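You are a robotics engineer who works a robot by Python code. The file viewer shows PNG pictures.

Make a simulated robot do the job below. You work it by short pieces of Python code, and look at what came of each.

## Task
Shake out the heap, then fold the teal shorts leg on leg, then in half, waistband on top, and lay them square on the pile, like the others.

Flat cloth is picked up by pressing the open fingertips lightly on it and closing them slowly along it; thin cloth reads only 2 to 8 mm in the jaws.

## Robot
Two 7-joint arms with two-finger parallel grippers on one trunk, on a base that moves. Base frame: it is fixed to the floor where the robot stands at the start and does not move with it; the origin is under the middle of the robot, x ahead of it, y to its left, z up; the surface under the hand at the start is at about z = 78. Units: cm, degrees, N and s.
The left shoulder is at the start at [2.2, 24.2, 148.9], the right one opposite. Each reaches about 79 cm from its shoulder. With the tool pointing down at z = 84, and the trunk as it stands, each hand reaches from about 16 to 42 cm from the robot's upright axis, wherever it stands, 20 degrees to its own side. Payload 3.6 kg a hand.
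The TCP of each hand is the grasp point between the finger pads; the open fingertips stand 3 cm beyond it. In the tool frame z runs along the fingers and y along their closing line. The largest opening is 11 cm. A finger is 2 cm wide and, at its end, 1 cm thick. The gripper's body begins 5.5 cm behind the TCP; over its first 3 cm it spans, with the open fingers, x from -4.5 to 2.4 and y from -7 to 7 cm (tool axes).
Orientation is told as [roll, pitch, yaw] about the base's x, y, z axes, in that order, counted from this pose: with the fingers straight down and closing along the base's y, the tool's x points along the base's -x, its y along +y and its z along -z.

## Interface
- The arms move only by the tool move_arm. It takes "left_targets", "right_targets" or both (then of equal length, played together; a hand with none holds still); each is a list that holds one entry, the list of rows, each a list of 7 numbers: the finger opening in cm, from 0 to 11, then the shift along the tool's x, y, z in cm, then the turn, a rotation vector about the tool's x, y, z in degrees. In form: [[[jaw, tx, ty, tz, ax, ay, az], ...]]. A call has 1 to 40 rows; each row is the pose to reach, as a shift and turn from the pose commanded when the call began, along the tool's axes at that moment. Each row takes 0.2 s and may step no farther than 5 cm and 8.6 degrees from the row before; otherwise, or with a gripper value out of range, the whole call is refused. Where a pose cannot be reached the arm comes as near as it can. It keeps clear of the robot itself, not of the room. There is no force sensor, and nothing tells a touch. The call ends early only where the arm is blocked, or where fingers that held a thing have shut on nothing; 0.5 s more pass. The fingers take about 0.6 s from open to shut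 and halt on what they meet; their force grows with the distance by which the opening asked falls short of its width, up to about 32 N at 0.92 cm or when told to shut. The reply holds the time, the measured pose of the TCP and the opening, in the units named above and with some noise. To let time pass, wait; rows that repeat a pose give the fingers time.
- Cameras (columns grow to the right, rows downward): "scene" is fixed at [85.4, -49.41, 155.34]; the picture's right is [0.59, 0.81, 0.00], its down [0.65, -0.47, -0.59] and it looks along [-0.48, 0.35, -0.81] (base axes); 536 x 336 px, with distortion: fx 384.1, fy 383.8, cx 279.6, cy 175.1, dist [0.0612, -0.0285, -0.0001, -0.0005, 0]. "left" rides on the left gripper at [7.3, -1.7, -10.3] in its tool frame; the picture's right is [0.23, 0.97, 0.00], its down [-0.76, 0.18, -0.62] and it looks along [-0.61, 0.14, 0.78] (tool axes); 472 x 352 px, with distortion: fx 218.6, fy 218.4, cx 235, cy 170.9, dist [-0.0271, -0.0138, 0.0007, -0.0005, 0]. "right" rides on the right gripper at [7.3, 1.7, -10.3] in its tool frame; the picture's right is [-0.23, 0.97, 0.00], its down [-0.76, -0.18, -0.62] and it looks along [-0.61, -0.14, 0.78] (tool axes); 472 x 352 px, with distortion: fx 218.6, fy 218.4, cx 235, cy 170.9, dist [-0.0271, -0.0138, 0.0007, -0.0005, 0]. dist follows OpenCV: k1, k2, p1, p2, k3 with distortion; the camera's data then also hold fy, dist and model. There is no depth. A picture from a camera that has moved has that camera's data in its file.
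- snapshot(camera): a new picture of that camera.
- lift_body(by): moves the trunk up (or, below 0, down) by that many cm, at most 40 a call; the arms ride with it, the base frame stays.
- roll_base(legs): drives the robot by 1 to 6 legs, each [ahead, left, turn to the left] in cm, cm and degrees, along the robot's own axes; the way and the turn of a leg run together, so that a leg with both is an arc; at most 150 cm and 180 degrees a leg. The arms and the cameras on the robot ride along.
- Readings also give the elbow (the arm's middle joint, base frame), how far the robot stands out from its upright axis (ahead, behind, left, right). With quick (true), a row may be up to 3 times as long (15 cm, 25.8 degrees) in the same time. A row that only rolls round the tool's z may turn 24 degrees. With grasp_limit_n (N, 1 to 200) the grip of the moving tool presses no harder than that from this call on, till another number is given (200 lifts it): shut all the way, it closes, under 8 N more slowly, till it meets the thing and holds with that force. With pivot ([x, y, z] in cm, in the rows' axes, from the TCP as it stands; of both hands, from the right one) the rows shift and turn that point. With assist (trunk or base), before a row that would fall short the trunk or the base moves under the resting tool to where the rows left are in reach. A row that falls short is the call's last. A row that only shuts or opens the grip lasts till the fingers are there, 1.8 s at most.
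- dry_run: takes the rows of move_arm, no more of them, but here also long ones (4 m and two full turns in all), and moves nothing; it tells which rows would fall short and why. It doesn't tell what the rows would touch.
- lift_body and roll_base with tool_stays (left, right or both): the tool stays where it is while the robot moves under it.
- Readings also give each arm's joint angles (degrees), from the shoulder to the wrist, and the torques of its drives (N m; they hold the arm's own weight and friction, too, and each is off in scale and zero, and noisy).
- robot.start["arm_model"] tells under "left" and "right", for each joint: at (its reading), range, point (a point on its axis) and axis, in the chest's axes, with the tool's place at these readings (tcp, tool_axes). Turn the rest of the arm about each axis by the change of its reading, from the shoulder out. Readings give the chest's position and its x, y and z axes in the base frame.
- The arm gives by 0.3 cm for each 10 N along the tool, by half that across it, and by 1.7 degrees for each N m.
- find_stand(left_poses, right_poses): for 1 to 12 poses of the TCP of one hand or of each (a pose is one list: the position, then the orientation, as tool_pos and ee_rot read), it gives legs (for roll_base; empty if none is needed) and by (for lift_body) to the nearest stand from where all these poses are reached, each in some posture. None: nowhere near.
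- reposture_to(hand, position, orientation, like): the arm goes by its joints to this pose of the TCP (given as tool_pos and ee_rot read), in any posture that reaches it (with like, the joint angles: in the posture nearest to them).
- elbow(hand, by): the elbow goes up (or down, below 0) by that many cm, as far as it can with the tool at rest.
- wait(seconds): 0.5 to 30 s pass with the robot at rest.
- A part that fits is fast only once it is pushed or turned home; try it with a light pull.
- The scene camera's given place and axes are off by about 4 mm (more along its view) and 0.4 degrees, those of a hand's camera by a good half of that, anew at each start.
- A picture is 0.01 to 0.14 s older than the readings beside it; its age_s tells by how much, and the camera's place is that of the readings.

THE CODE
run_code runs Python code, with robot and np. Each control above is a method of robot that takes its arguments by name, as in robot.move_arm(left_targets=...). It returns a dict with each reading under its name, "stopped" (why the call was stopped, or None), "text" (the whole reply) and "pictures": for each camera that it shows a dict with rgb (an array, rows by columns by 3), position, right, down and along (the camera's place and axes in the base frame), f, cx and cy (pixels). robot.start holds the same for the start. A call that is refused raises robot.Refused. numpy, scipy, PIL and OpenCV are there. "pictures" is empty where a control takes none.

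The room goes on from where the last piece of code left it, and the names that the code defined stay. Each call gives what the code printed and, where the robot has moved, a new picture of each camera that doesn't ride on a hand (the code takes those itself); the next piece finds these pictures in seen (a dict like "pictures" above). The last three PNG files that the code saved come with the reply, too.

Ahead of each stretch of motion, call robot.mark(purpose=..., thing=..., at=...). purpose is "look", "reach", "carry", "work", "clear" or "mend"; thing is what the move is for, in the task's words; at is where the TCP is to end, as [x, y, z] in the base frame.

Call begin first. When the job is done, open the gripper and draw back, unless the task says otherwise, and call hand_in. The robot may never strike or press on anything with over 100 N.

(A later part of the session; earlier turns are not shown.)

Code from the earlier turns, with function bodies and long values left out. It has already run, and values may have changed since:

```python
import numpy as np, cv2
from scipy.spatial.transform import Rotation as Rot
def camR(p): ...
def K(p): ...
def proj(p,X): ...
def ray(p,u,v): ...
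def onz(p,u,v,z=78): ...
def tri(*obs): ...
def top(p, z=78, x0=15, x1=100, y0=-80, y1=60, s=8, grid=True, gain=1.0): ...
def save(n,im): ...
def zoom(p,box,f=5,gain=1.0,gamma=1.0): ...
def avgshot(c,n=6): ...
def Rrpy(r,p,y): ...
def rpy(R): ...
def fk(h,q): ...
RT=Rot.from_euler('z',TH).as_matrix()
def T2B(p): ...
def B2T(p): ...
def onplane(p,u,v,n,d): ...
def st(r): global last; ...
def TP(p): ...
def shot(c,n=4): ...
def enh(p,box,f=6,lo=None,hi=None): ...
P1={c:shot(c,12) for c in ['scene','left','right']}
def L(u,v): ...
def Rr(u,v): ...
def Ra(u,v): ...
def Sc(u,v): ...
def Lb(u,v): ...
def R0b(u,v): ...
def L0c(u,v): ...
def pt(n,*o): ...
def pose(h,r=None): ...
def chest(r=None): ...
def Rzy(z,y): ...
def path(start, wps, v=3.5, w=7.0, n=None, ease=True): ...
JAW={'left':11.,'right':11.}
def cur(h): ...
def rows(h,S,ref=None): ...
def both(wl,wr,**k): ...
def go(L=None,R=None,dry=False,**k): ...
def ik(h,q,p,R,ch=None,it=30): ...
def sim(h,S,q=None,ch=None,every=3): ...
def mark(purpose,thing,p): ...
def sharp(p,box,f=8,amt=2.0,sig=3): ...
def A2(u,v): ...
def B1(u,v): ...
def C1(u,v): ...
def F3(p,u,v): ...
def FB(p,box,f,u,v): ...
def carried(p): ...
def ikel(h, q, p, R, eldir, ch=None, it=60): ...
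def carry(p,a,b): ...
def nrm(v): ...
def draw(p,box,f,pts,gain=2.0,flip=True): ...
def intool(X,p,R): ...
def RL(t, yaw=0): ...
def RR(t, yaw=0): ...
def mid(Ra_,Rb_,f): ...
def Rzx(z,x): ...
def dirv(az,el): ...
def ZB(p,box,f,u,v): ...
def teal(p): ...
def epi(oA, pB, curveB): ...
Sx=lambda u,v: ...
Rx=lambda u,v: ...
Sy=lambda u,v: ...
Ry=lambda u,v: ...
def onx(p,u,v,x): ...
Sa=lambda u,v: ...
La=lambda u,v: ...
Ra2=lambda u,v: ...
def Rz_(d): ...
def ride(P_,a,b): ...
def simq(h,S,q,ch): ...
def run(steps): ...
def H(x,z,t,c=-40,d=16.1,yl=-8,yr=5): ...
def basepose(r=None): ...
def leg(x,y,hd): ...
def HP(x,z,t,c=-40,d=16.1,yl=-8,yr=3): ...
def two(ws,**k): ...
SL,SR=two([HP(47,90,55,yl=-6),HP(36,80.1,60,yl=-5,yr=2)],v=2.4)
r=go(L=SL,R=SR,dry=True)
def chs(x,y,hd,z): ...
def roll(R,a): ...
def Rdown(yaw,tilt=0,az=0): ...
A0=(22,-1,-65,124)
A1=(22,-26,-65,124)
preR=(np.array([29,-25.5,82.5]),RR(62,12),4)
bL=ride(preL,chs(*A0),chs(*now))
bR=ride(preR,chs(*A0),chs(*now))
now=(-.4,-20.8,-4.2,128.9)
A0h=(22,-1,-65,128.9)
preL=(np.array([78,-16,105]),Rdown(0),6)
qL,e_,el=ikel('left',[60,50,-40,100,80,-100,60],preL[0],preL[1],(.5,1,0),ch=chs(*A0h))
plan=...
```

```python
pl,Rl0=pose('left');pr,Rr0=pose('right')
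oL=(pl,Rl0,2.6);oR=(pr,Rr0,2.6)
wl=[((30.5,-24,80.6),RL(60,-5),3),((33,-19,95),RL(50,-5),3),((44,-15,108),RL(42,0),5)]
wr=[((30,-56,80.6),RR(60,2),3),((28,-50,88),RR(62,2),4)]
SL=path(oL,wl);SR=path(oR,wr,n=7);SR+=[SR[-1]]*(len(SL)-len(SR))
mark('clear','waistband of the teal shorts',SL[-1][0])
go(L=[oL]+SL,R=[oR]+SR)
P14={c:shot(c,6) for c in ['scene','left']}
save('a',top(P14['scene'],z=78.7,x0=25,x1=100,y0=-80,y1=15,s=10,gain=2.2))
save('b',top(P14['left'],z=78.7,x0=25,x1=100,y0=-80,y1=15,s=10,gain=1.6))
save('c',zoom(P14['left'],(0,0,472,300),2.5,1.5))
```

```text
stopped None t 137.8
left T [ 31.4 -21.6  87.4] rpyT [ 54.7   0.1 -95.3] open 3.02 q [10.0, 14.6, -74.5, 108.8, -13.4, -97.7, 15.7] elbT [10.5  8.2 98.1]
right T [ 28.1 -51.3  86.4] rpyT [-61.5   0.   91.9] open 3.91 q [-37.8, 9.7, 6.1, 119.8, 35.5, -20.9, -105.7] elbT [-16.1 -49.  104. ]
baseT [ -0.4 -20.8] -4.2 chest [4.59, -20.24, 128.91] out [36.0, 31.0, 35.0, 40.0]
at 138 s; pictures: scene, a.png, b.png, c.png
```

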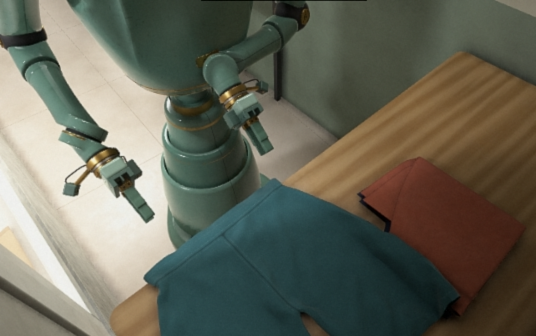

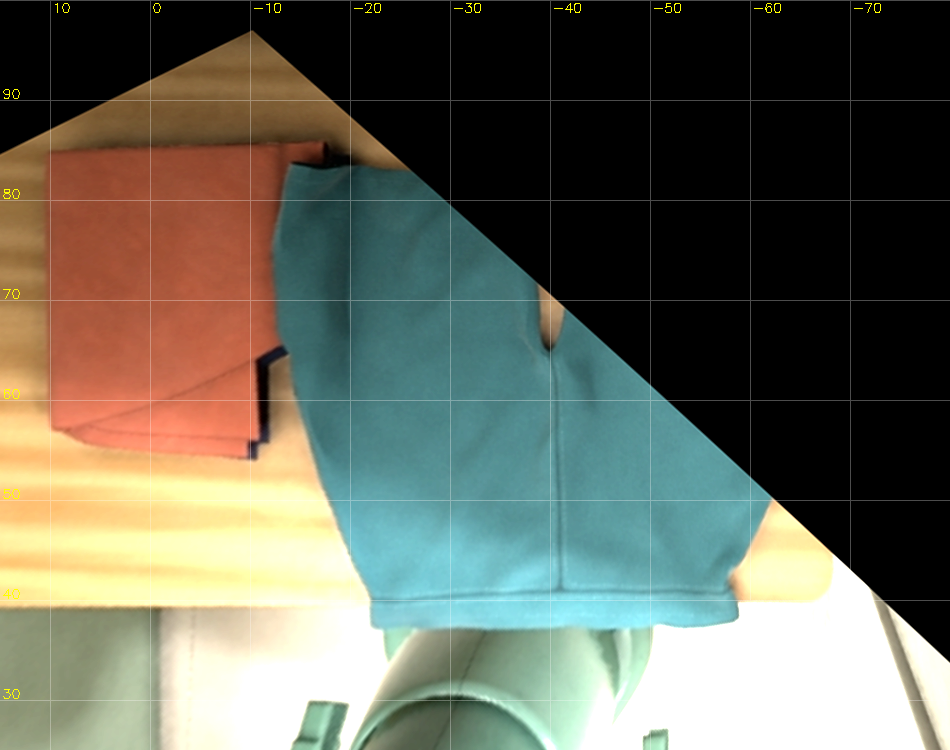

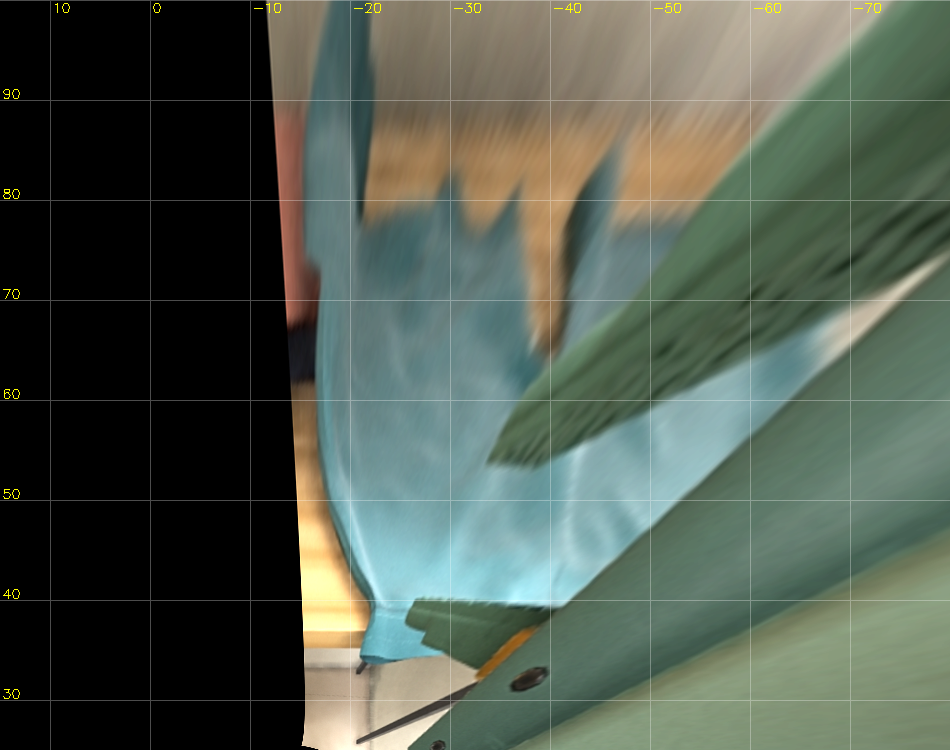

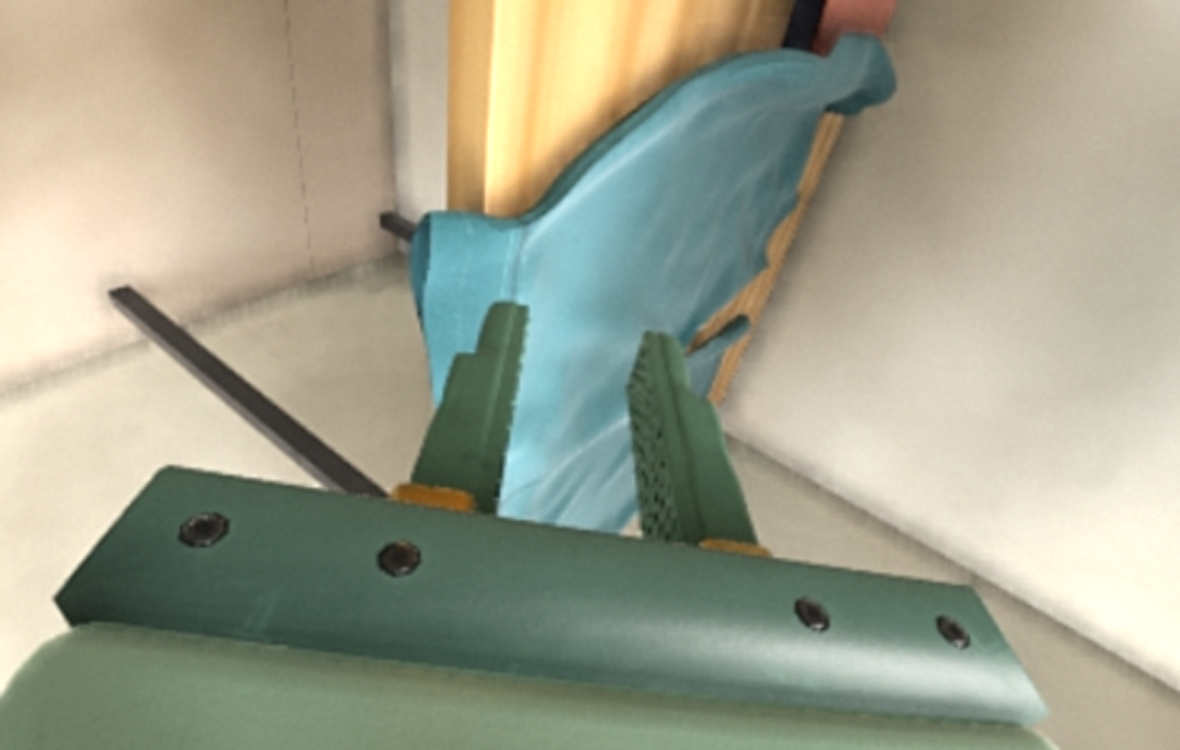

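```python
print(last['text'])
p=P14['left'];print(p['position'])
for z in (76.5,77,77.5,78):
    print(z,'near',np.round(onz(p,487/2.5,200/2.5,z),1),np.round(onz(p,495/2.5,10/2.5,z),1),'far',np.round(onz(p,790/2.5,240/2.5,z),1),'scene near',np.round(onz(P14['scene'],300,168,z),1),np.round(onz(P14['scene'],380,108,z),1), 'r far',np.round(onz(P1['right'],440,190,z),1))
```

```text
clock: 137.8
left_tool_pos: [33.57, -18.07, 87.38]
left_ee_rot: [54.7, 0.1, -89.0]
left_opening: 3.02
left_joint angles: [10.0, 14.6, -74.5, 108.8, -13.4, -97.7, 15.7]
left_joint torques: [3.91, -3.67, 1.51, 6.32, -0.75, -0.25, 0.01]
left_elbow: [9.52, 9.3, 98.1]
left hand out of reach, approached as far as the arm can: row 7 (row 7: the arm would meet the robot's body; short by 2.6 cm and 1.0 degrees)
right_tool_pos: [33.56, -47.91, 86.36]
right_ee_rot: [-61.5, 0.0, 98.2]
right_opening: 3.91
right_joint angles: [-37.8, 9.7, 6.1, 119.8, 35.5, -20.9, -105.7]
right_joint torques: [-1.89, 1.45, 1.07, 5.29, 0.06, 0.88, 0.02]
right_elbow: [-10.59, -50.51, 104.01]
left joints allow a turn about the tool's z of: [140.0, -90.0]
right joints allow a turn about the tool's z of: [70.0, -210.0]
trunk travel left (down, up): [-40.2, 36.1]
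robot x, y, heading: [1.9, -20.7, 2.1]
stands out: [36.0, 31.0, 35.0, 40.0]
chest position: [4.59, -20.24, 128.91]
chest axes: [[0.9967, 0.0369, -0.0716], [-0.037, 0.9993, 0.0001], [0.0716, 0.0025, 0.9974]]
[ 22.80805308 -13.48425803  92.        ]
76.5 near [ 39.5 -22.4  76.5] [ 39.4 -15.9  76.5] far [ 97.7 -39.1  76.5] scene near [ 38.3 -14.   76.5] [38.1 18.5 76.5] r far [101.5   2.6  76.5]
77 near [ 39.  -22.1  77. ] [ 38.9 -15.8  77. ] far [ 95.3 -38.2  77. ] scene near [ 38.5 -14.3  77. ] [38.3 18.  77. ] r far [100.8   2.1  77. ]
77.5 near [ 38.4 -21.8  77.5] [ 38.3 -15.7  77.5] far [ 92.9 -37.4  77.5] scene near [ 38.8 -14.6  77.5] [38.6 17.5 77.5] r far [100.2   1.6  77.5]
78 near [ 37.9 -21.5  78. ] [ 37.8 -15.6  78. ] far [ 90.4 -36.6  78. ] scene near [ 39.1 -14.9  78. ] [38.9 17.  78. ] r far [99.6  1.  78. ]
at 138 s; pictures: none, as the robot has not moved
```

```python
JAW['left']=3.;JAW['right']=3.9
_st=st
def st(r):
    _st(r)
    for k_ in r:
        if any(w in k_ for w in ['reach','short','block','bump']): print('!!',k_,r[k_])
SL=path(cur('left'),[((39,-17,97),RL(45,-3),4),((47,-12,110),RL(35,5),6)])
r=go(L=SL,dry=True)
if 'every row' in r['text']:
    mark('reach','hem corner of the left leg',SL[-1][0])
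    go(L=SL)
    P15={c:shot(c,6) for c in ['left']}
    save('b',top(P15['left'],z=78,x0=25,x1=100,y0=-80,y1=15,s=10,gain=1.6))
    save('c',zoom(P15['left'],(0,0,472,300),2.5,1.5))
```

```text
left hand would fall short: row 1, 2, 3, 4, 5, 6, 7, 8, 9, 10, 11 (row 1: the arm would meet the robot's body; short by 0.9 cm and 1.0 degrees; another posture of the arm reaches the last pose; with assist the robot looks for a place from which the rows are in reach)
at 138 s; pictures: scene
```

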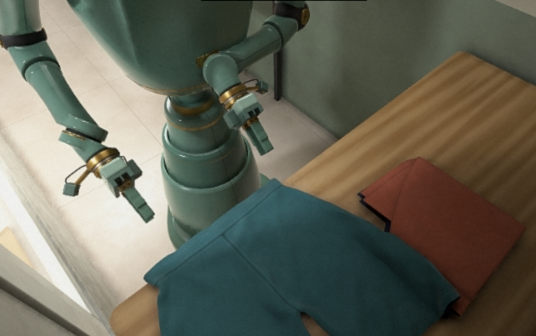

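```python
SL=path(cur('left'),[((37,-19,88.5),RL(54,-5),3.5),((45,-14,97),RL(45,0),4),((50,-10,110),RL(35,5),6)])
r=go(L=SL,dry=True)
if 'every row' in r['text']:
    mark('reach','hem corner of the left leg',SL[-1][0])
    go(L=SL)
    P15={c:shot(c,6) for c in ['left']}
    save('b',top(P15['left'],z=78,x0=25,x1=100,y0=-80,y1=15,s=10,gain=1.6))
    save('c',zoom(P15['left'],(0,0,472,300),2.5,1.5))
```

```text
every row is in reach
stopped None t 140.7
left T [ 50.   -9.8 110. ] rpyT [ 34.9   0.  -85. ] open 5.82 q [33.3, -5.4, -19.2, 117.7, 53.2, -155.3, -2.7] elbT [ 23.2  -1.8 103. ]
right T [ 28.1 -51.3  86.4] rpyT [-61.5   0.   91.9] open 3.91 q [-37.8, 9.7, 6.1, 119.9, 35.5, -21.0, -105.6] elbT [-16.2 -49.  103.9]
baseT [ -0.4 -20.8] -4.2 chest [4.61, -20.22, 128.86] out [54.0, 31.0, 30.0, 40.0]
at 141 s; pictures: scene, b.png, c.png
```

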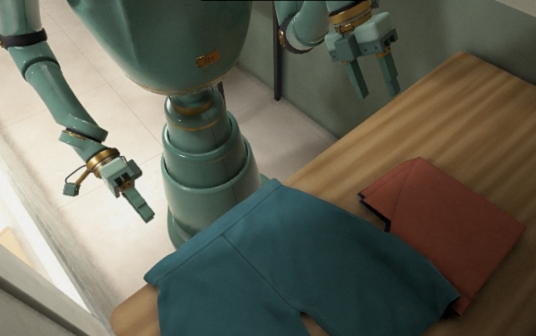

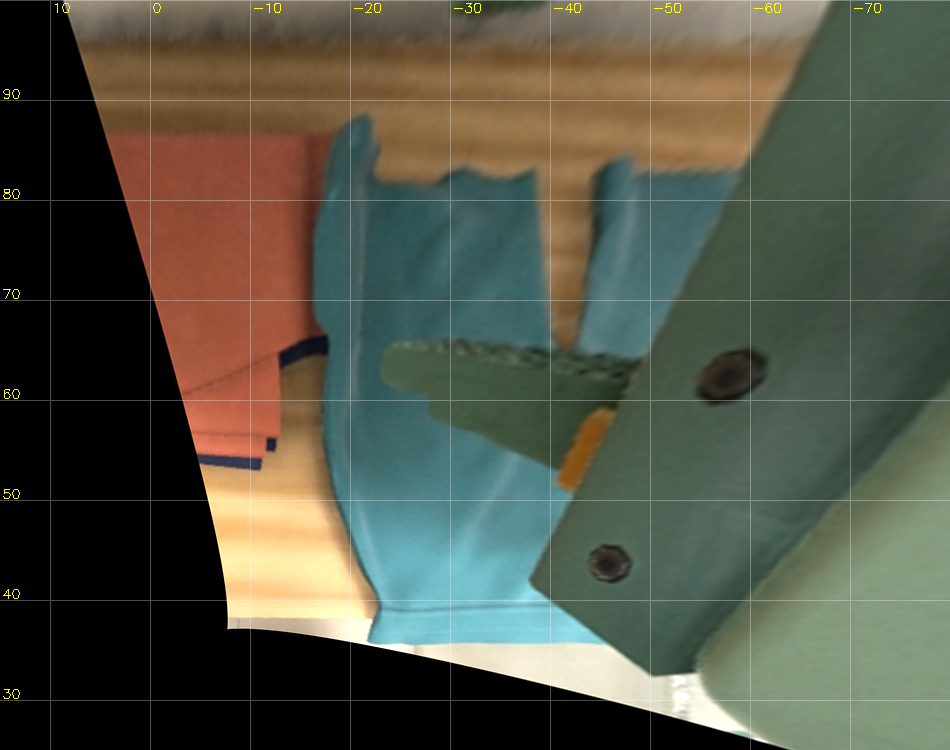

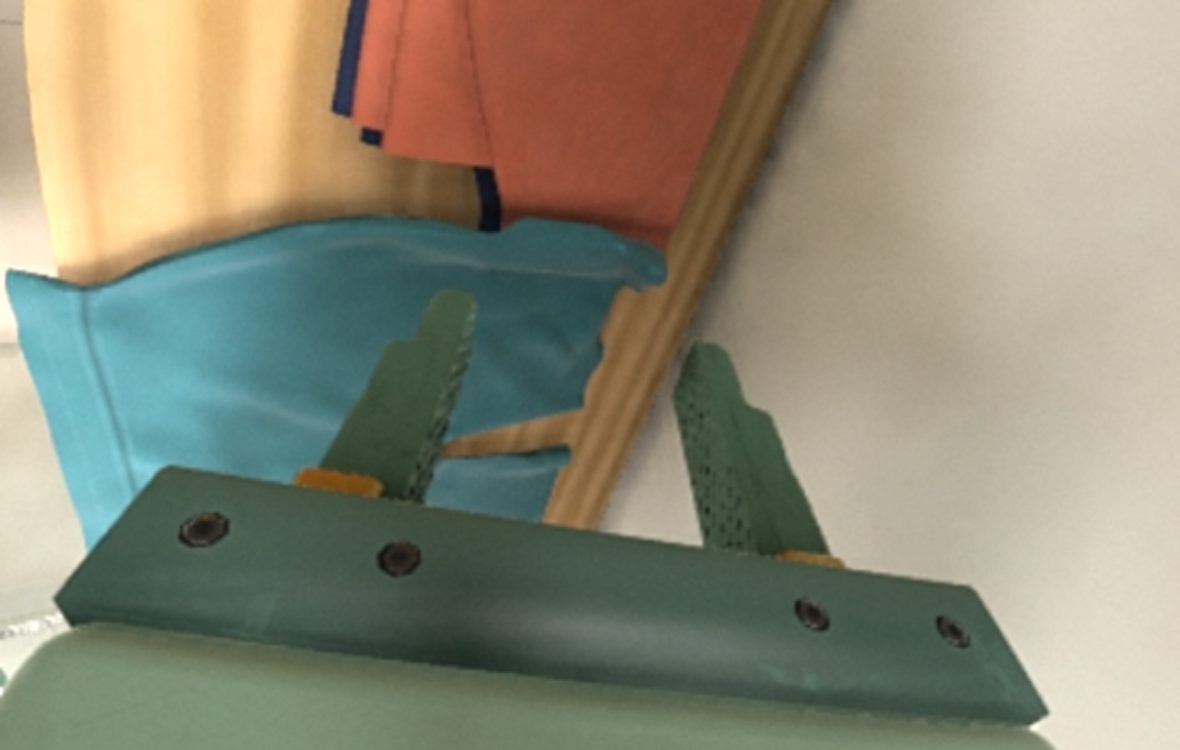

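```python
save('a',zoom(P14['scene'],(390,230,480,336),9,4))
save('b',zoom(P15['left'],(180,65,290,140),10,2.2))
q0=np.array(last['left_joint angles']);c,C=chest()
for f in np.linspace(0,1,9):
    x,R,pts,_=fk('left',q0*(1-f)+qL*f);print(np.round(c+C@x),np.round(c+C@pts[3]))
```

```text
[ 50. -10. 110.] [ 23.  -2. 103.]
[ 51.  -8. 109.] [ 25.   4. 103.]
[ 51.  -6. 107.] [ 25.  10. 105.]
[ 51.  -2. 105.] [ 25.  15. 107.]
[ 50.   2. 104.] [ 25.  20. 110.]
[ 48.   7. 103.] [ 23.  25. 114.]
[ 46.  12. 103.] [ 21.  29. 117.]
[ 43.  17. 104.] [ 18.  32. 122.]
[ 40.  21. 105.] [ 14.  34. 126.]
at 141 s; pictures: a.png, b.png
```

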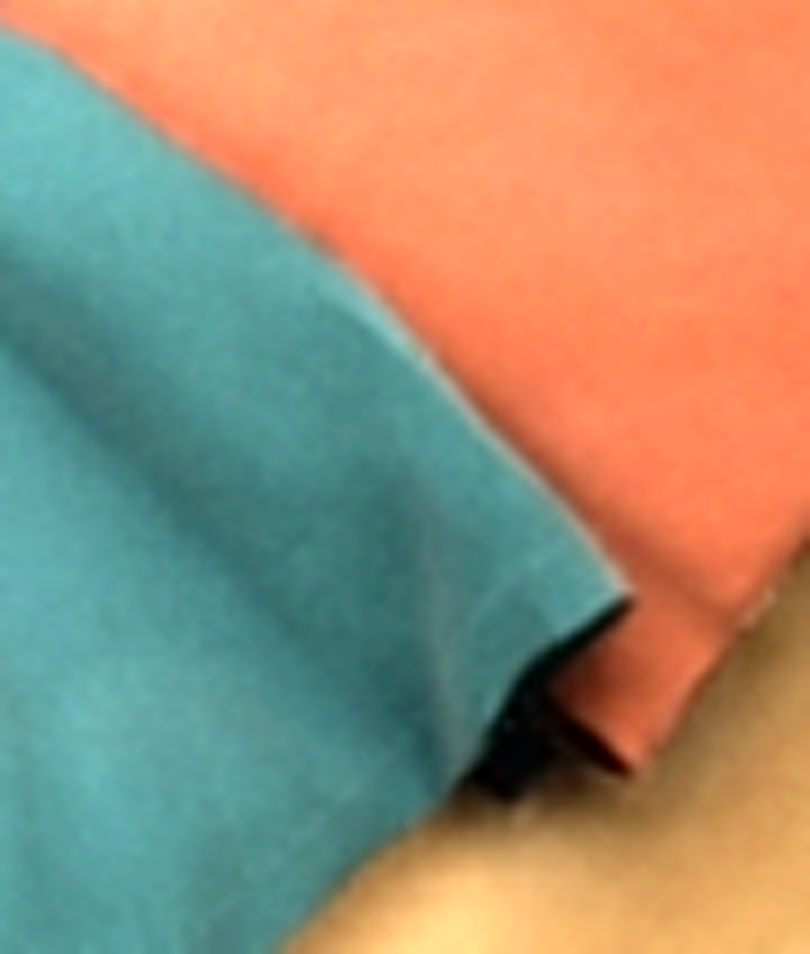

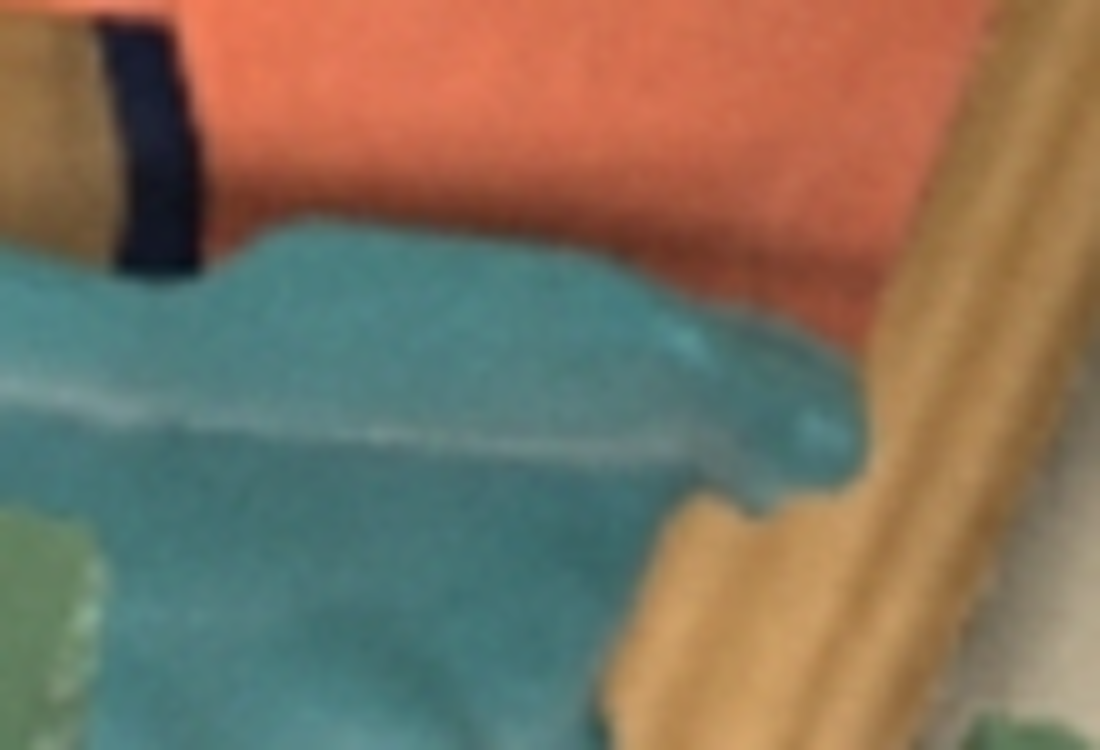

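```python
def toB(p,R): return [float(x) for x in T2B(p)],[float(x) for x in rpy(RT@R)]
x,R,_,_=fk('left',qL);c,C=chest();pp,RRr=c+C@x,C@R
pos,ori=toB(pp,RRr)
mark('reach','hem corner of the left leg',(78,-16,105))
r=robot.reposture_to(hand='left',position=pos,orientation=ori,like=[float(v) for v in qL]);st(r)
print(leg(22,-1,-65))
r=robot.roll_base(legs=[leg(22,-1,-65)]);st(r)
P16={c:shot(c,6) for c in ['scene','left','right']}
save('b',zoom(P16['left'],(0,0,472,300),2.5,1.6))
save('c',zoom(P16['right'],(0,0,472,300),2,1.3))
```

```text
stopped None t 143.7
left T [ 39.9  21.2 105. ] rpyT [ 0.   0.1 60.9] open 5.82 q [48.1, 83.3, -49.2, 111.8, 117.1, -105.5, 125.3] elbT [ 13.8  33.6 125.8]
right T [ 28.1 -51.3  86.4] rpyT [-61.5   0.   91.9] open 3.91 q [-37.8, 9.7, 6.1, 120.0, 35.5, -21.0, -105.6] elbT [-16.2 -49.  103.9]
baseT [ -0.4 -20.8] -4.2 chest [4.63, -20.19, 128.79] out [43.0, 31.0, 62.0, 40.0]
[20.87395751811198, 21.369646657344077, -60.8]
stopped None t 146.9
left T [ 83.4 -30.4 105. ] rpyT [ 0.1  0.1 -0.7] open 5.82 q [48.1, 83.2, -49.2, 111.8, 117.1, -105.7, 125.3] elbT [ 81.7  -1.6 125.8]
right T [ 14.  -54.7  86.4] rpyT [-62.    0.   30.5] open 3.91 q [-38.0, 10.0, 5.9, 119.8, 35.5, -19.9, -105.9] elbT [ -5.4 -14.8 104. ]
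baseT [ 27.6 -15. ] -65.6 chest [30.41, -14.15, 128.82] out [43.0, 30.0, 62.0, 40.0]
at 147 s; pictures: scene, b.png, c.png
```

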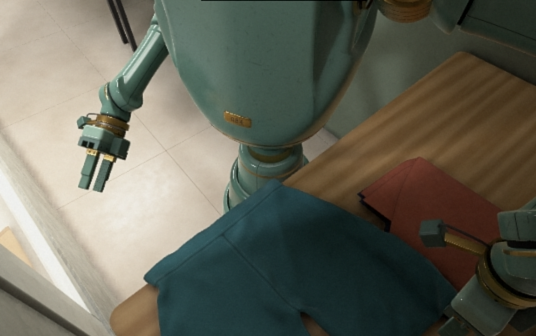

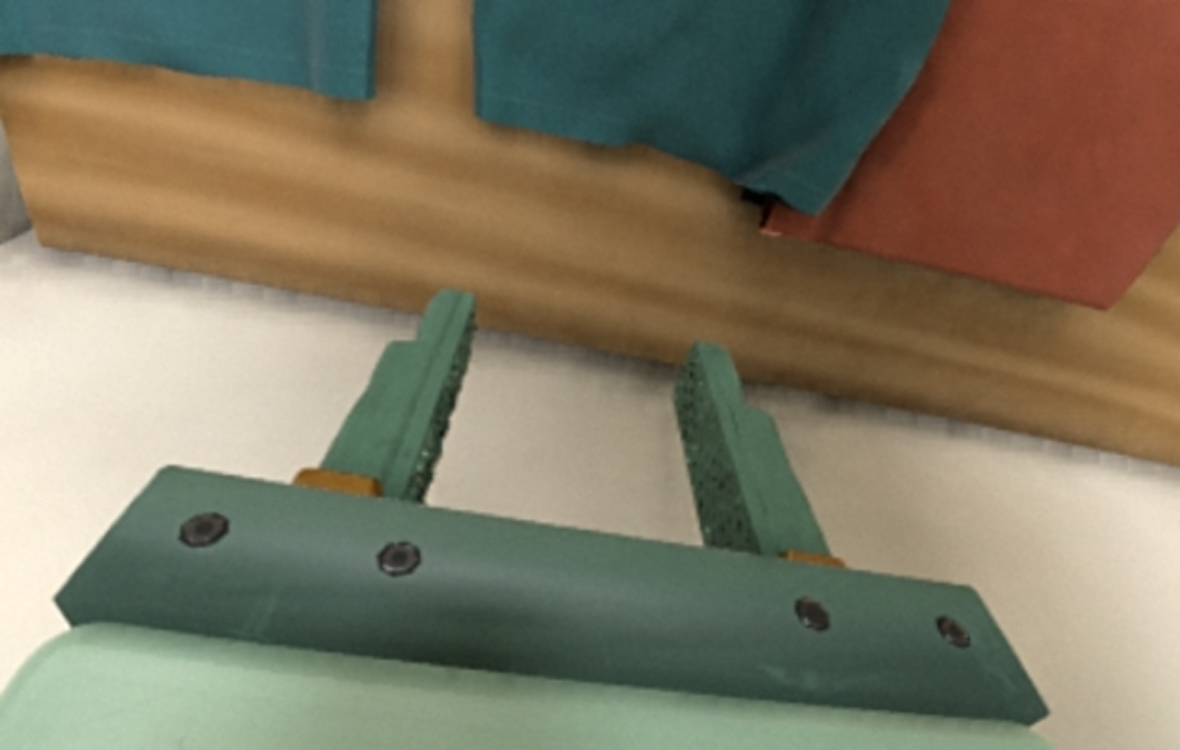

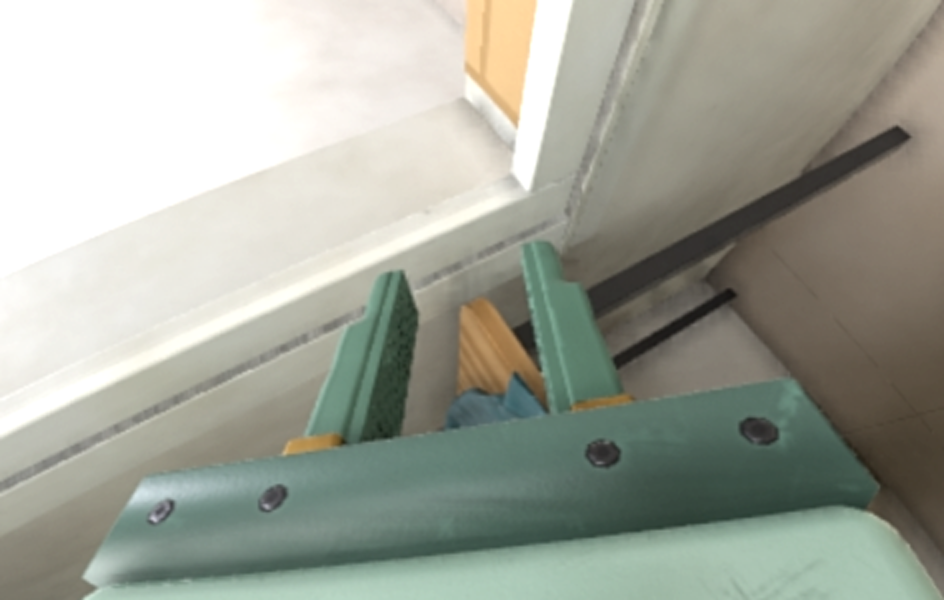

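```python
def leg(x,y,hd):
    b,h=basepose();th=hd-h;d=Rz_(-h-th/2)[:2,:2]@(np.array([x,y])-b)/np.sinc(th/360);return [float(d[0]),float(d[1]),float(th)]
print(last['text'])
save('a',top(P16['left'],z=77.8,x0=70,x1=105,y0=-75,y1=15,s=14,gain=1.8))
L16=lambda u,v:(P16['left'],(u+.5)/2.5-.5,(v+.5)/2.5-.5)
L15=lambda u,v:ZB(P15['left'],(180,65,290,140),10,u,v)
S14=lambda u,v:ZB(P14['scene'],(390,230,480,336),9,u,v)
pt('hem corner',L16(818,214),S14(633,597))
pt('hem corner',L16(818,214),S14(633,597),L15(865,420))
pt('pile corner',L16(765,235),S14(635,778))
pt('pile far left',L16(1108,307),(P14['scene'],525.5,227))
pt('L inner hem',L16(480,118),(P15['left'],583/2.5,408/2.5))
pt('R inner hem',L16(372,98),(P15['left'],568/2.5,447/2.5))
for z in (76.5,77,77.5,78): print(z,np.round(onz(*L16(700,378),z),1),np.round(onz(P15['left'],700/2.5,280/2.5,z),1),np.round(onz(*L16(10,100),z),1))
```

```text
clock: 146.9
left_tool_pos: [86.18, -21.04, 105.04]
left_ee_rot: [0.1, 0.1, 5.6]
left_opening: 5.82
left_joint angles: [48.1, 83.2, -49.2, 111.8, 117.1, -105.7, 125.3]
left_joint torques: [6.94, 9.76, 7.37, 1.32, -0.07, 0.05, 0.02]
left_elbow: [81.41, 7.41, 125.81]
right_tool_pos: [19.92, -52.8, 86.37]
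right_ee_rot: [-62.0, 0.0, 36.8]
right_opening: 3.91
right_joint angles: [-38.0, 10.0, 5.9, 119.8, 35.5, -19.9, -105.9]
right_joint torques: [-2.89, 0.91, 1.29, 5.61, 0.15, 0.82, 0.01]
right_elbow: [-3.7, -15.32, 104.01]
trunk travel left (down, up): [-40.2, 36.1]
robot x, y, heading: [29.1, -11.84, -59.3]
stands out: [43.0, 30.0, 62.0, 40.0]
chest position: [30.41, -14.15, 128.82]
chest axes: [[0.5091, -0.8577, -0.0718], [0.86, 0.5104, 0.0001], [0.0366, -0.0618, 0.9974]]
hem corner [ 83.6 -15.   80. ] [0.27 0.27]
hem corner [ 82.8 -17.2  83.3] [0.36 0.85 1.  ]
pile corner [ 85.9 -17.3  78.3] [0.1 0.1]
pile far left [84.7 10.3 78.7] [0.12 0.12]
L inner hem [ 82.4 -37.3  79.2] [0.5 0.5]
R inner hem [ 82.7 -43.7  78.8] [0.57 0.57]
76.5 [ 98.9 -17.2  76.5] [ 96.6 -22.1  76.5] [ 87.5 -68.1  76.5]
77 [ 98.6 -17.3  77. ] [ 96.  -21.9  77. ] [ 87.3 -67.6  77. ]
77.5 [ 98.3 -17.5  77.5] [ 95.3 -21.7  77.5] [ 87.2 -67.2  77.5]
78 [ 98.  -17.7  78. ] [ 94.6 -21.4  78. ] [ 87.  -66.7  78. ]
at 147 s; pictures: a.png
```

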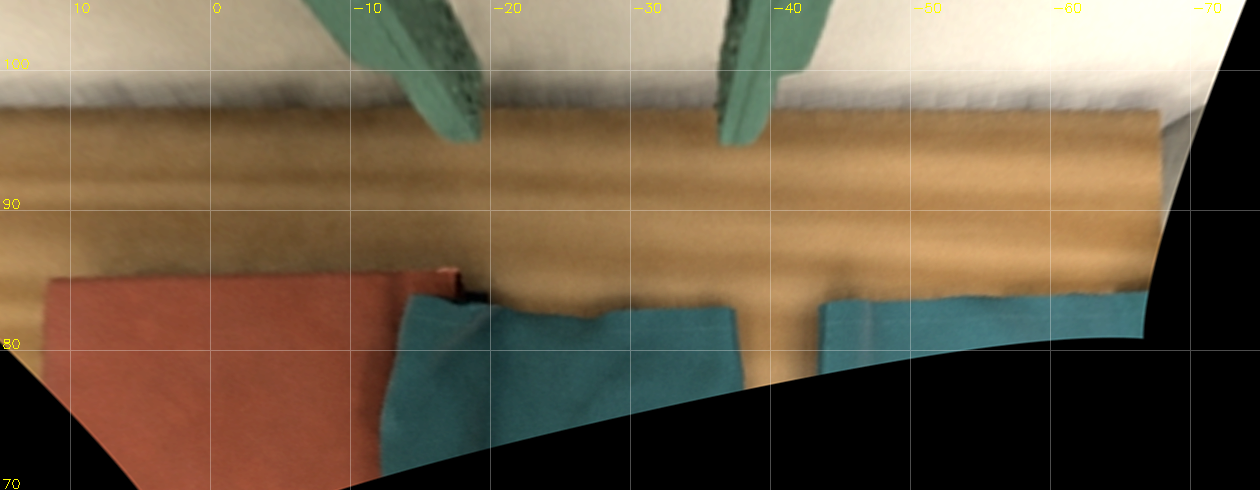

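```python
mark('reach','left side of the teal shorts',(79.5,-16.5,105))
r=robot.roll_base(legs=[leg(24,-1,-65)]);st(r)
P17={c:shot(c,6) for c in ['scene','left']}
save('a',zoom(P17['left'],(0,0,472,300),2.5,1.6))
preR=(np.array([29.5,-26.3,81.0]),RR(68,12),4)
SL,SR=both([((80.5,-16,91),Rdown(0),5.5)],[((20,-34,84.5),RR(65,-22),4),preR])
simq('left',SL,last['left_joint angles'],chest());simq('right',SR,last['right_joint angles'],chest())
r=go(L=SL,R=SR,dry=True)
```

```text
stopped None t 148.6
left T [ 80.  -15.9 105. ] rpyT [ 0.   0.1 -0.1] open 5.82 q [48.1, 83.2, -49.2, 111.8, 117.1, -105.6, 125.3] elbT [ 78.2  12.8 125.8]
right T [ 10.9 -41.   86.4] rpyT [-62.    0.1  31.1] open 3.91 q [-38.0, 10.0, 5.9, 119.8, 35.5, -19.9, -106.0] elbT [ -8.8  -1.4 104. ]
baseT [24.1 -1.2] -64.8 chest [25.44, -0.74, 128.83] out [43.0, 31.0, 62.0, 40.0]
  left: end [ 80. -16.  91.] q [ 36.  74. -55. 100.  96. -84. 114.] err 0.0 margin 32 |q6|min 84 elbow y 11..13 zmin 120 end [ 78.  11. 120.]
  right: end [ 30. -26.  81.] q [  32.   45.  -98.   98.   30.   16. -100.] err 0.0 margin 25 |q6|min 1 elbow y -34..-2 zmin 104 end [ -9. -34. 107.]
every row is in reach
at 149 s; pictures: scene, a.png
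```

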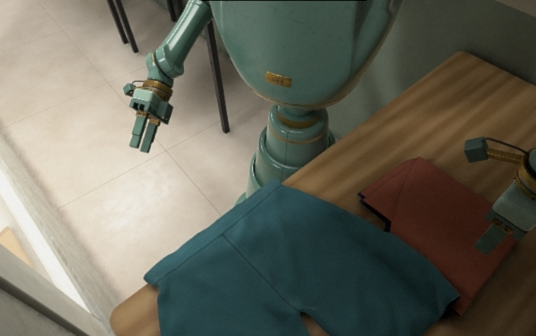

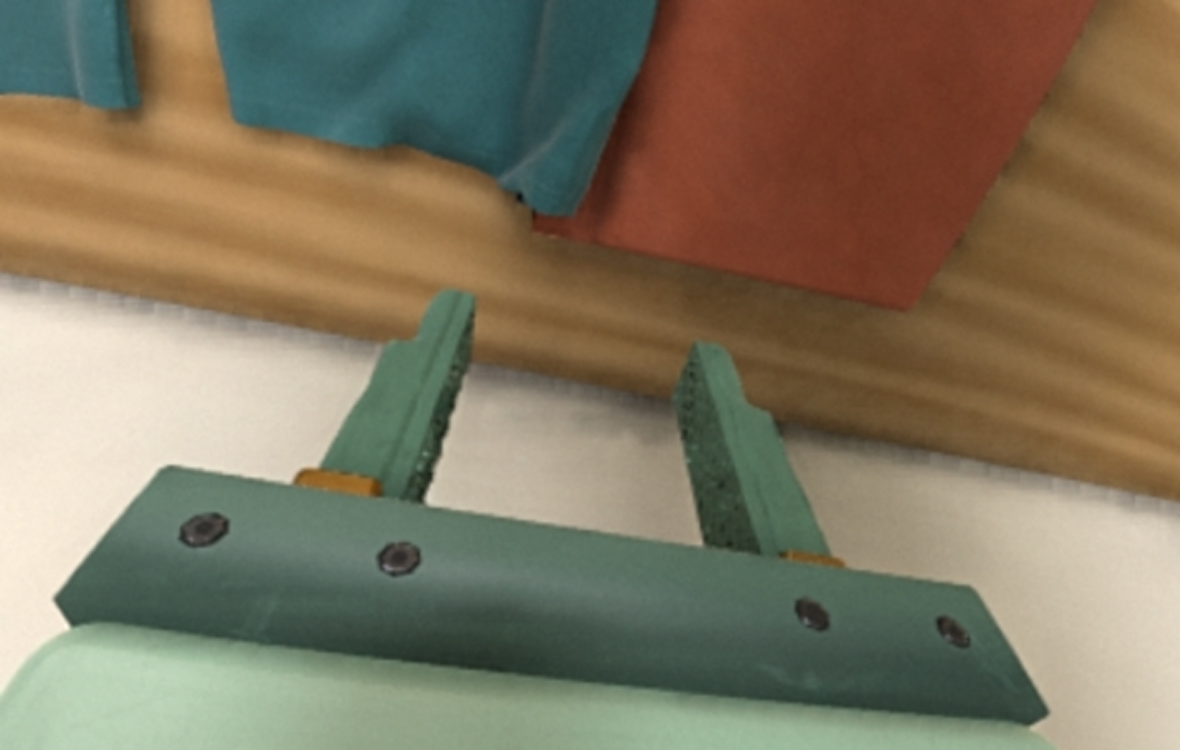

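```python
L17=lambda u,v:(P17['left'],(u+.5)/2.5-.5,(v+.5)/2.5-.5)
pt('hem corner',L16(818,214),L17(574,214))
pt('hem corner3',L16(818,214),L17(574,214),S14(633,597))
pt('pile corner',L16(765,235),L17(533,234))
pt('pile corner+S',L17(533,234),S14(635,778))
pt('pile far left',L16(1108,307),L17(908,309))
pt('pile far left+S',L17(908,309),(P14['scene'],525.5,227))
pt('L inner hem',L16(480,118),L17(238,123))
pt('R inner hem',L16(372,98),L17(137,107))
save('a',zoom(P17['scene'],(250,165,310,215),14,2.5))
save('b',zoom(P14['left'],(150,70,230,170),9,1.6))
save('c',zoom(P15['left'],(0,90,70,160),12,1.6))
```

```text
hem corner [ 83.  -16.1  81.7] [0.03 0.03]
hem corner3 [ 83.3 -16.   81.6] [0.18 0.25 0.43]
pile corner [ 85.2 -18.3  80.6] [0.06 0.06]
pile corner+S [ 85.6 -18.2  79.9] [0.26 0.26]
pile far left [84.1  7.8 80.9] [0.02 0.02]
pile far left+S [84.6  8.9 79.9] [0.22 0.22]
L inner hem [ 82.9 -37.   78.7] [0.03 0.03]
R inner hem [ 83.2 -43.5  78.3] [0.04 0.04]
at 149 s; pictures: a.png, b.png, c.png
```

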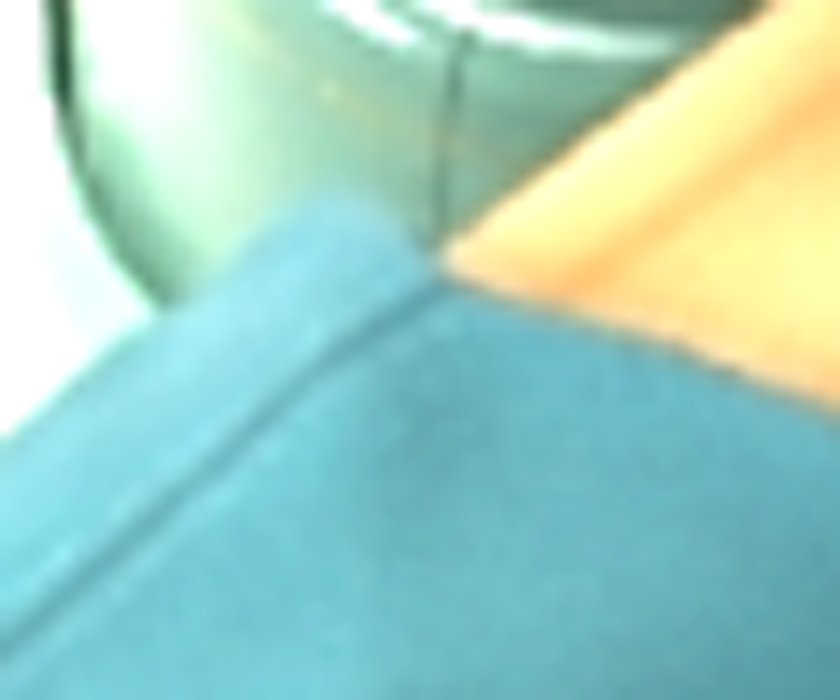

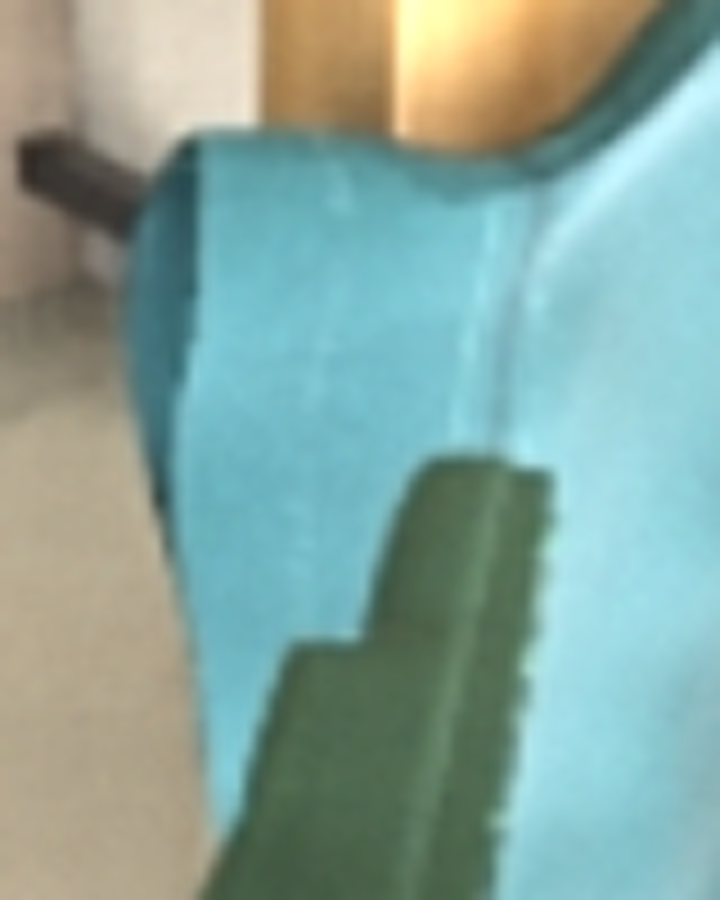

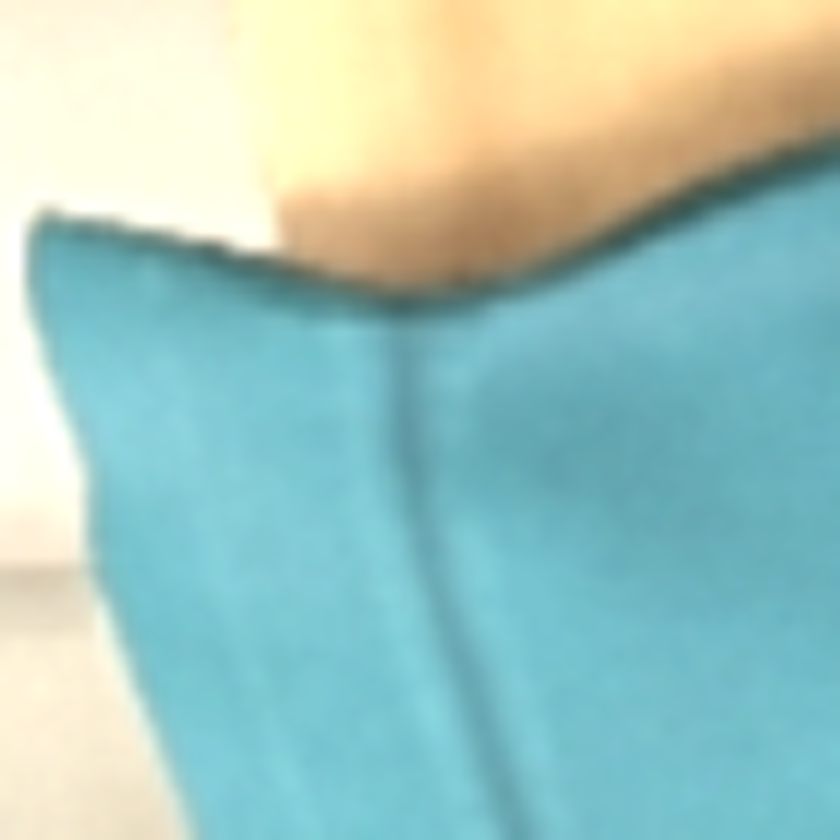

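```python
a14=lambda u,v:ZB(P14['left'],(150,70,230,170),9,u,v)
a15=lambda u,v:ZB(P15['left'],(0,90,70,160),12,u,v)
a17=lambda u,v:ZB(P17['scene'],(250,165,310,215),14,u,v)
pt('waist corner',a14(190,135),a15(45,212))
pt('waist corner',a14(190,135),a15(45,212),a17(350,190))
pt('groove end',a14(545,165),a15(405,300))
pt('groove end',a14(545,165),a15(405,300),a17(445,280))
A1=(24,-26,-65,128.9)
for t0,y0 in [(58,10),(70,6),(85,4)]:
    print('=====',t0)
    R_=RR(t0,y0);tipp=np.array([38.3,-23.8,77.8]);pgR=tipp-3*R_[:,2]
    plan=[('m',[((80.5,-16,91),Rdown(0),5.5)],[((20,-34,84.5),RR(min(t0,62),-22),4),(pgR-6*R_[:,2],R_,4)]),
     ('m',[((80.5,-16,83.6),Rdown(0),5.5)],[(pgR,R_,4)]),
     ('m',[((80.5,-27,98),Rdown(0,5,-90),0)],[((36,-28,88),roll(RR(t0+5,y0),75),0)]),
     ('base',A1),
     ('m',[((80.5,-66,82),Rdown(0,15,-30),0)],[((36,-57,81),roll(RR(t0,-4),180),0)])]
    _=run(plan)
```

```text
waist corner [ 35.8 -21.9  77.1] [0.11 0.11]
waist corner [ 36.1 -21.7  77.1] [0.27 0.39 0.61]
groove end [ 39.4 -22.4  78.7] [0.08 0.08]
groove end [ 39.6 -22.3  78.6] [0.12 0.33 0.42]
===== 58
move
  left: end [ 80. -16.  91.] q [ 36.  74. -55. 100.  96. -84. 114.] err 0.0 margin 33 |q6|min 84 elbow y 11..13 zmin 120 end [ 78.  11. 120.]
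  right: end [ 31. -25.  83.] q [   4.   40.  -59.  109.   65.  -24. -129.] err 0.0 margin 24 |q6|min 17 elbow y -24..-2 zmin 103 end [-12. -24. 103.]
move
  left: end [ 80. -16.  84.] q [ 31.  66. -57.  90.  88. -75. 108.] err 0.0 margin 45 |q6|min 75 elbow y 9..11 zmin 116 end [ 76.   9. 116.]
  right: end [ 36. -24.  79.] q [   7.   29.  -61.   98.   63.  -24. -131.] err 0.0 margin 39 |q6|min 24 elbow y -24..-23 zmin 100 end [ -7. -23. 100.]
move
  left: end [ 80. -27.  98.] q [  52.   61.  -54.   92.  102. -101.  121.] err 0.0 margin 51 |q6|min 78 elbow y 3..9 zmin 117 end [ 78.   3. 119.]
  right: end [ 36. -28.  88.] q [ -0.  28. -42. 111.  73. -44. -56.] err 0.0 margin 33 |q6|min 25 elbow y -23..-21 zmin 100 end [ -8. -21. 100.]
base (24, -26, -65, 128.9) [array([ 81., -52.,  98.]), array([ 36., -53.,  88.])]
move
  left: end [ 80. -66.  82.] q [ 57.  22. -60.  34.  66. -70.  99.] err 0.0 margin 32 |q6|min 70 elbow y -39..-23 zmin 112 end [ 67. -39. 112.]
  right: end [ 36. -57.  81.] q [-11.   7. -21.  98.  65. -51.  38.] err 0.0 margin 30 |q6|min 42 elbow y -46..-37 zmin 98 end [ -1. -37.  98.]
===== 70
move
  left: end [ 80. -16.  91.] q [ 36.  74. -55. 100.  96. -84. 114.] err 0.0 margin 33 |q6|min 84 elbow y 11..13 zmin 120 end [ 78.  11. 120.]
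  right: end [ 30. -25.  81.] q [  20.   43.  -87.   99.   38.   15. -112.] err 0.0 margin 24 |q6|min 1 elbow y -30..-2 zmin 104 end [-11. -30. 105.]
move
  left: end [ 80. -16.  84.] q [ 31.  66. -57.  90.  88. -75. 108.] err 0.0 margin 45 |q6|min 75 elbow y 9..11 zmin 116 end [ 76.   9. 116.]
  right: end [ 35. -24.  79.] q [  21.   33.  -86.   90.   39.   13. -112.] err 0.0 margin 48 |q6|min 13 elbow y -30..-29 zmin 102 end [ -6. -29. 102.]
move
  left: end [ 80. -27.  98.] q [  52.   61.  -54.   92.  102. -101.  121.] err 0.0 margin 51 |q6|min 78 elbow y 3..9 zmin 117 end [ 78.   3. 119.]
  right: end [ 36. -28.  88.] q [ 36.  41. -96. 106.  73.  15. -61.] err 0.0 margin 38 |q6|min 13 elbow y -35..-29 zmin 102 end [ -7. -35. 107.]
base (24, -26, -65, 128.9) [array([ 81., -52.,  98.]), array([ 36., -53.,  88.])]
move
  left: end [ 80. -66.  82.] q [ 57.  22. -60.  34.  66. -70.  99.] err 0.0 margin 32 |q6|min 70 elbow y -39..-23 zmin 112 end [ 67. -39. 112.]
  right: end [ 36. -57.  81.] q [  43.   34. -110.   91.   85.   32.   35.] err 0.0 margin 37 |q6|min 16 elbow y -62..-60 zmin 107 end [ -2. -62. 107.]
===== 85
move
  left: end [ 80. -16.  91.] q [ 36.  74. -55. 100.  96. -84. 114.] err 0.0 margin 33 |q6|min 84 elbow y 11..13 zmin 120 end [ 78.  11. 120.]
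  right: end [ 29. -24.  79.] q [  17.   36.  -88.   79.   15.   47. -108.] err 0.0 margin 24 |q6|min 4 elbow y -28..-2 zmin 103 end [ -8. -28. 103.]
move
  left: end [ 80. -16.  84.] q [ 31.  66. -57.  90.  88. -75. 108.] err 0.0 margin 45 |q6|min 75 elbow y 9..11 zmin 116 end [ 76.   9. 116.]
  right: end [ 35. -24.  78.] q [  18.   27.  -87.   74.   17.   42. -106.] err 0.0 margin 50 |q6|min 42 elbow y -28..-27 zmin 101 end [ -3. -27. 101.]
move
  left: end [ 80. -27.  98.] q [  52.   61.  -54.   92.  102. -101.  121.] err 0.0 margin 51 |q6|min 78 elbow y 3..9 zmin 117 end [ 78.   3. 119.]
  right: end [ 36. -28.  88.] q [  36.   37. -101.   95.   43.   41.  -45.] err 0.0 margin 46 |q6|min 41 elbow y -35..-27 zmin 101 end [ -5. -35. 106.]
base (24, -26, -65, 128.9) [array([ 81., -52.,  98.]), array([ 36., -53.,  88.])]
move
  left: end [ 80. -66.  82.] q [ 57.  22. -60.  34.  66. -70.  99.] err 0.0 margin 32 |q6|min 70 elbow y -39..-23 zmin 112 end [ 67. -39. 112.]
  right: end [ 36. -57.  81.] q [  45.   27. -122.   78.   61.   60.   48.] err 0.0 margin 25 |q6|min 42 elbow y -62..-60 zmin 106 end [  1. -62. 106.]
at 149 s; pictures: none, as the robot has not moved
```

```python
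R_=RR(60,10);tipp=np.array([38.2,-24.0,77.8]);pgR=tipp-3*R_[:,2]
preR=(pgR-6*nrm(R_[:,2]+[0,0,.25]),R_,6.5)
SL,SR=both([((80.5,-16.3,90),Rdown(0),5.5)],[((20,-34,84.5),RR(60,-22),5),preR])
r=go(L=SL,R=SR,dry=True)
if 'every row' in r['text']:
    mark('reach','hem corner and waist corner of the left side',preR[0])
    go(L=SL,R=SR)
    P18={c:shot(c,6) for c in ['scene','left','right']}
    save('a',zoom(P18['left'],(100,0,380,220),4,1.8))
    save('b',draw(P18['right'],(100,0,400,240),4,[((35.8,-21.9,77.1),(255,0,0)),((39.4,-22.4,78.7),(255,255,0)),(tipp,(255,0,255))],1.3,False))
```

```text
every row is in reach
stopped None t 151.6
left T [ 80.5 -16.5  90. ] rpyT [ 0.2  0.2 -0.1] open 5.52 q [35.0, 72.6, -55.1, 98.6, 95.1, -83.7, 113.2] elbT [ 77.5  10.3 119.6]
right T [ 30.  -25.5  80.9] rpyT [-60.2   0.1  99.8] open 6.4 q [17.6, 44.3, -78.9, 104.2, 62.7, -6.3, -128.0] elbT [-11.1 -29.7 105.2]
baseT [24.1 -1.3] -64.8 chest [25.52, -0.92, 128.82] out [44.0, 31.0, 60.0, 51.0]
at 152 s; pictures: scene, a.png, b.png
```

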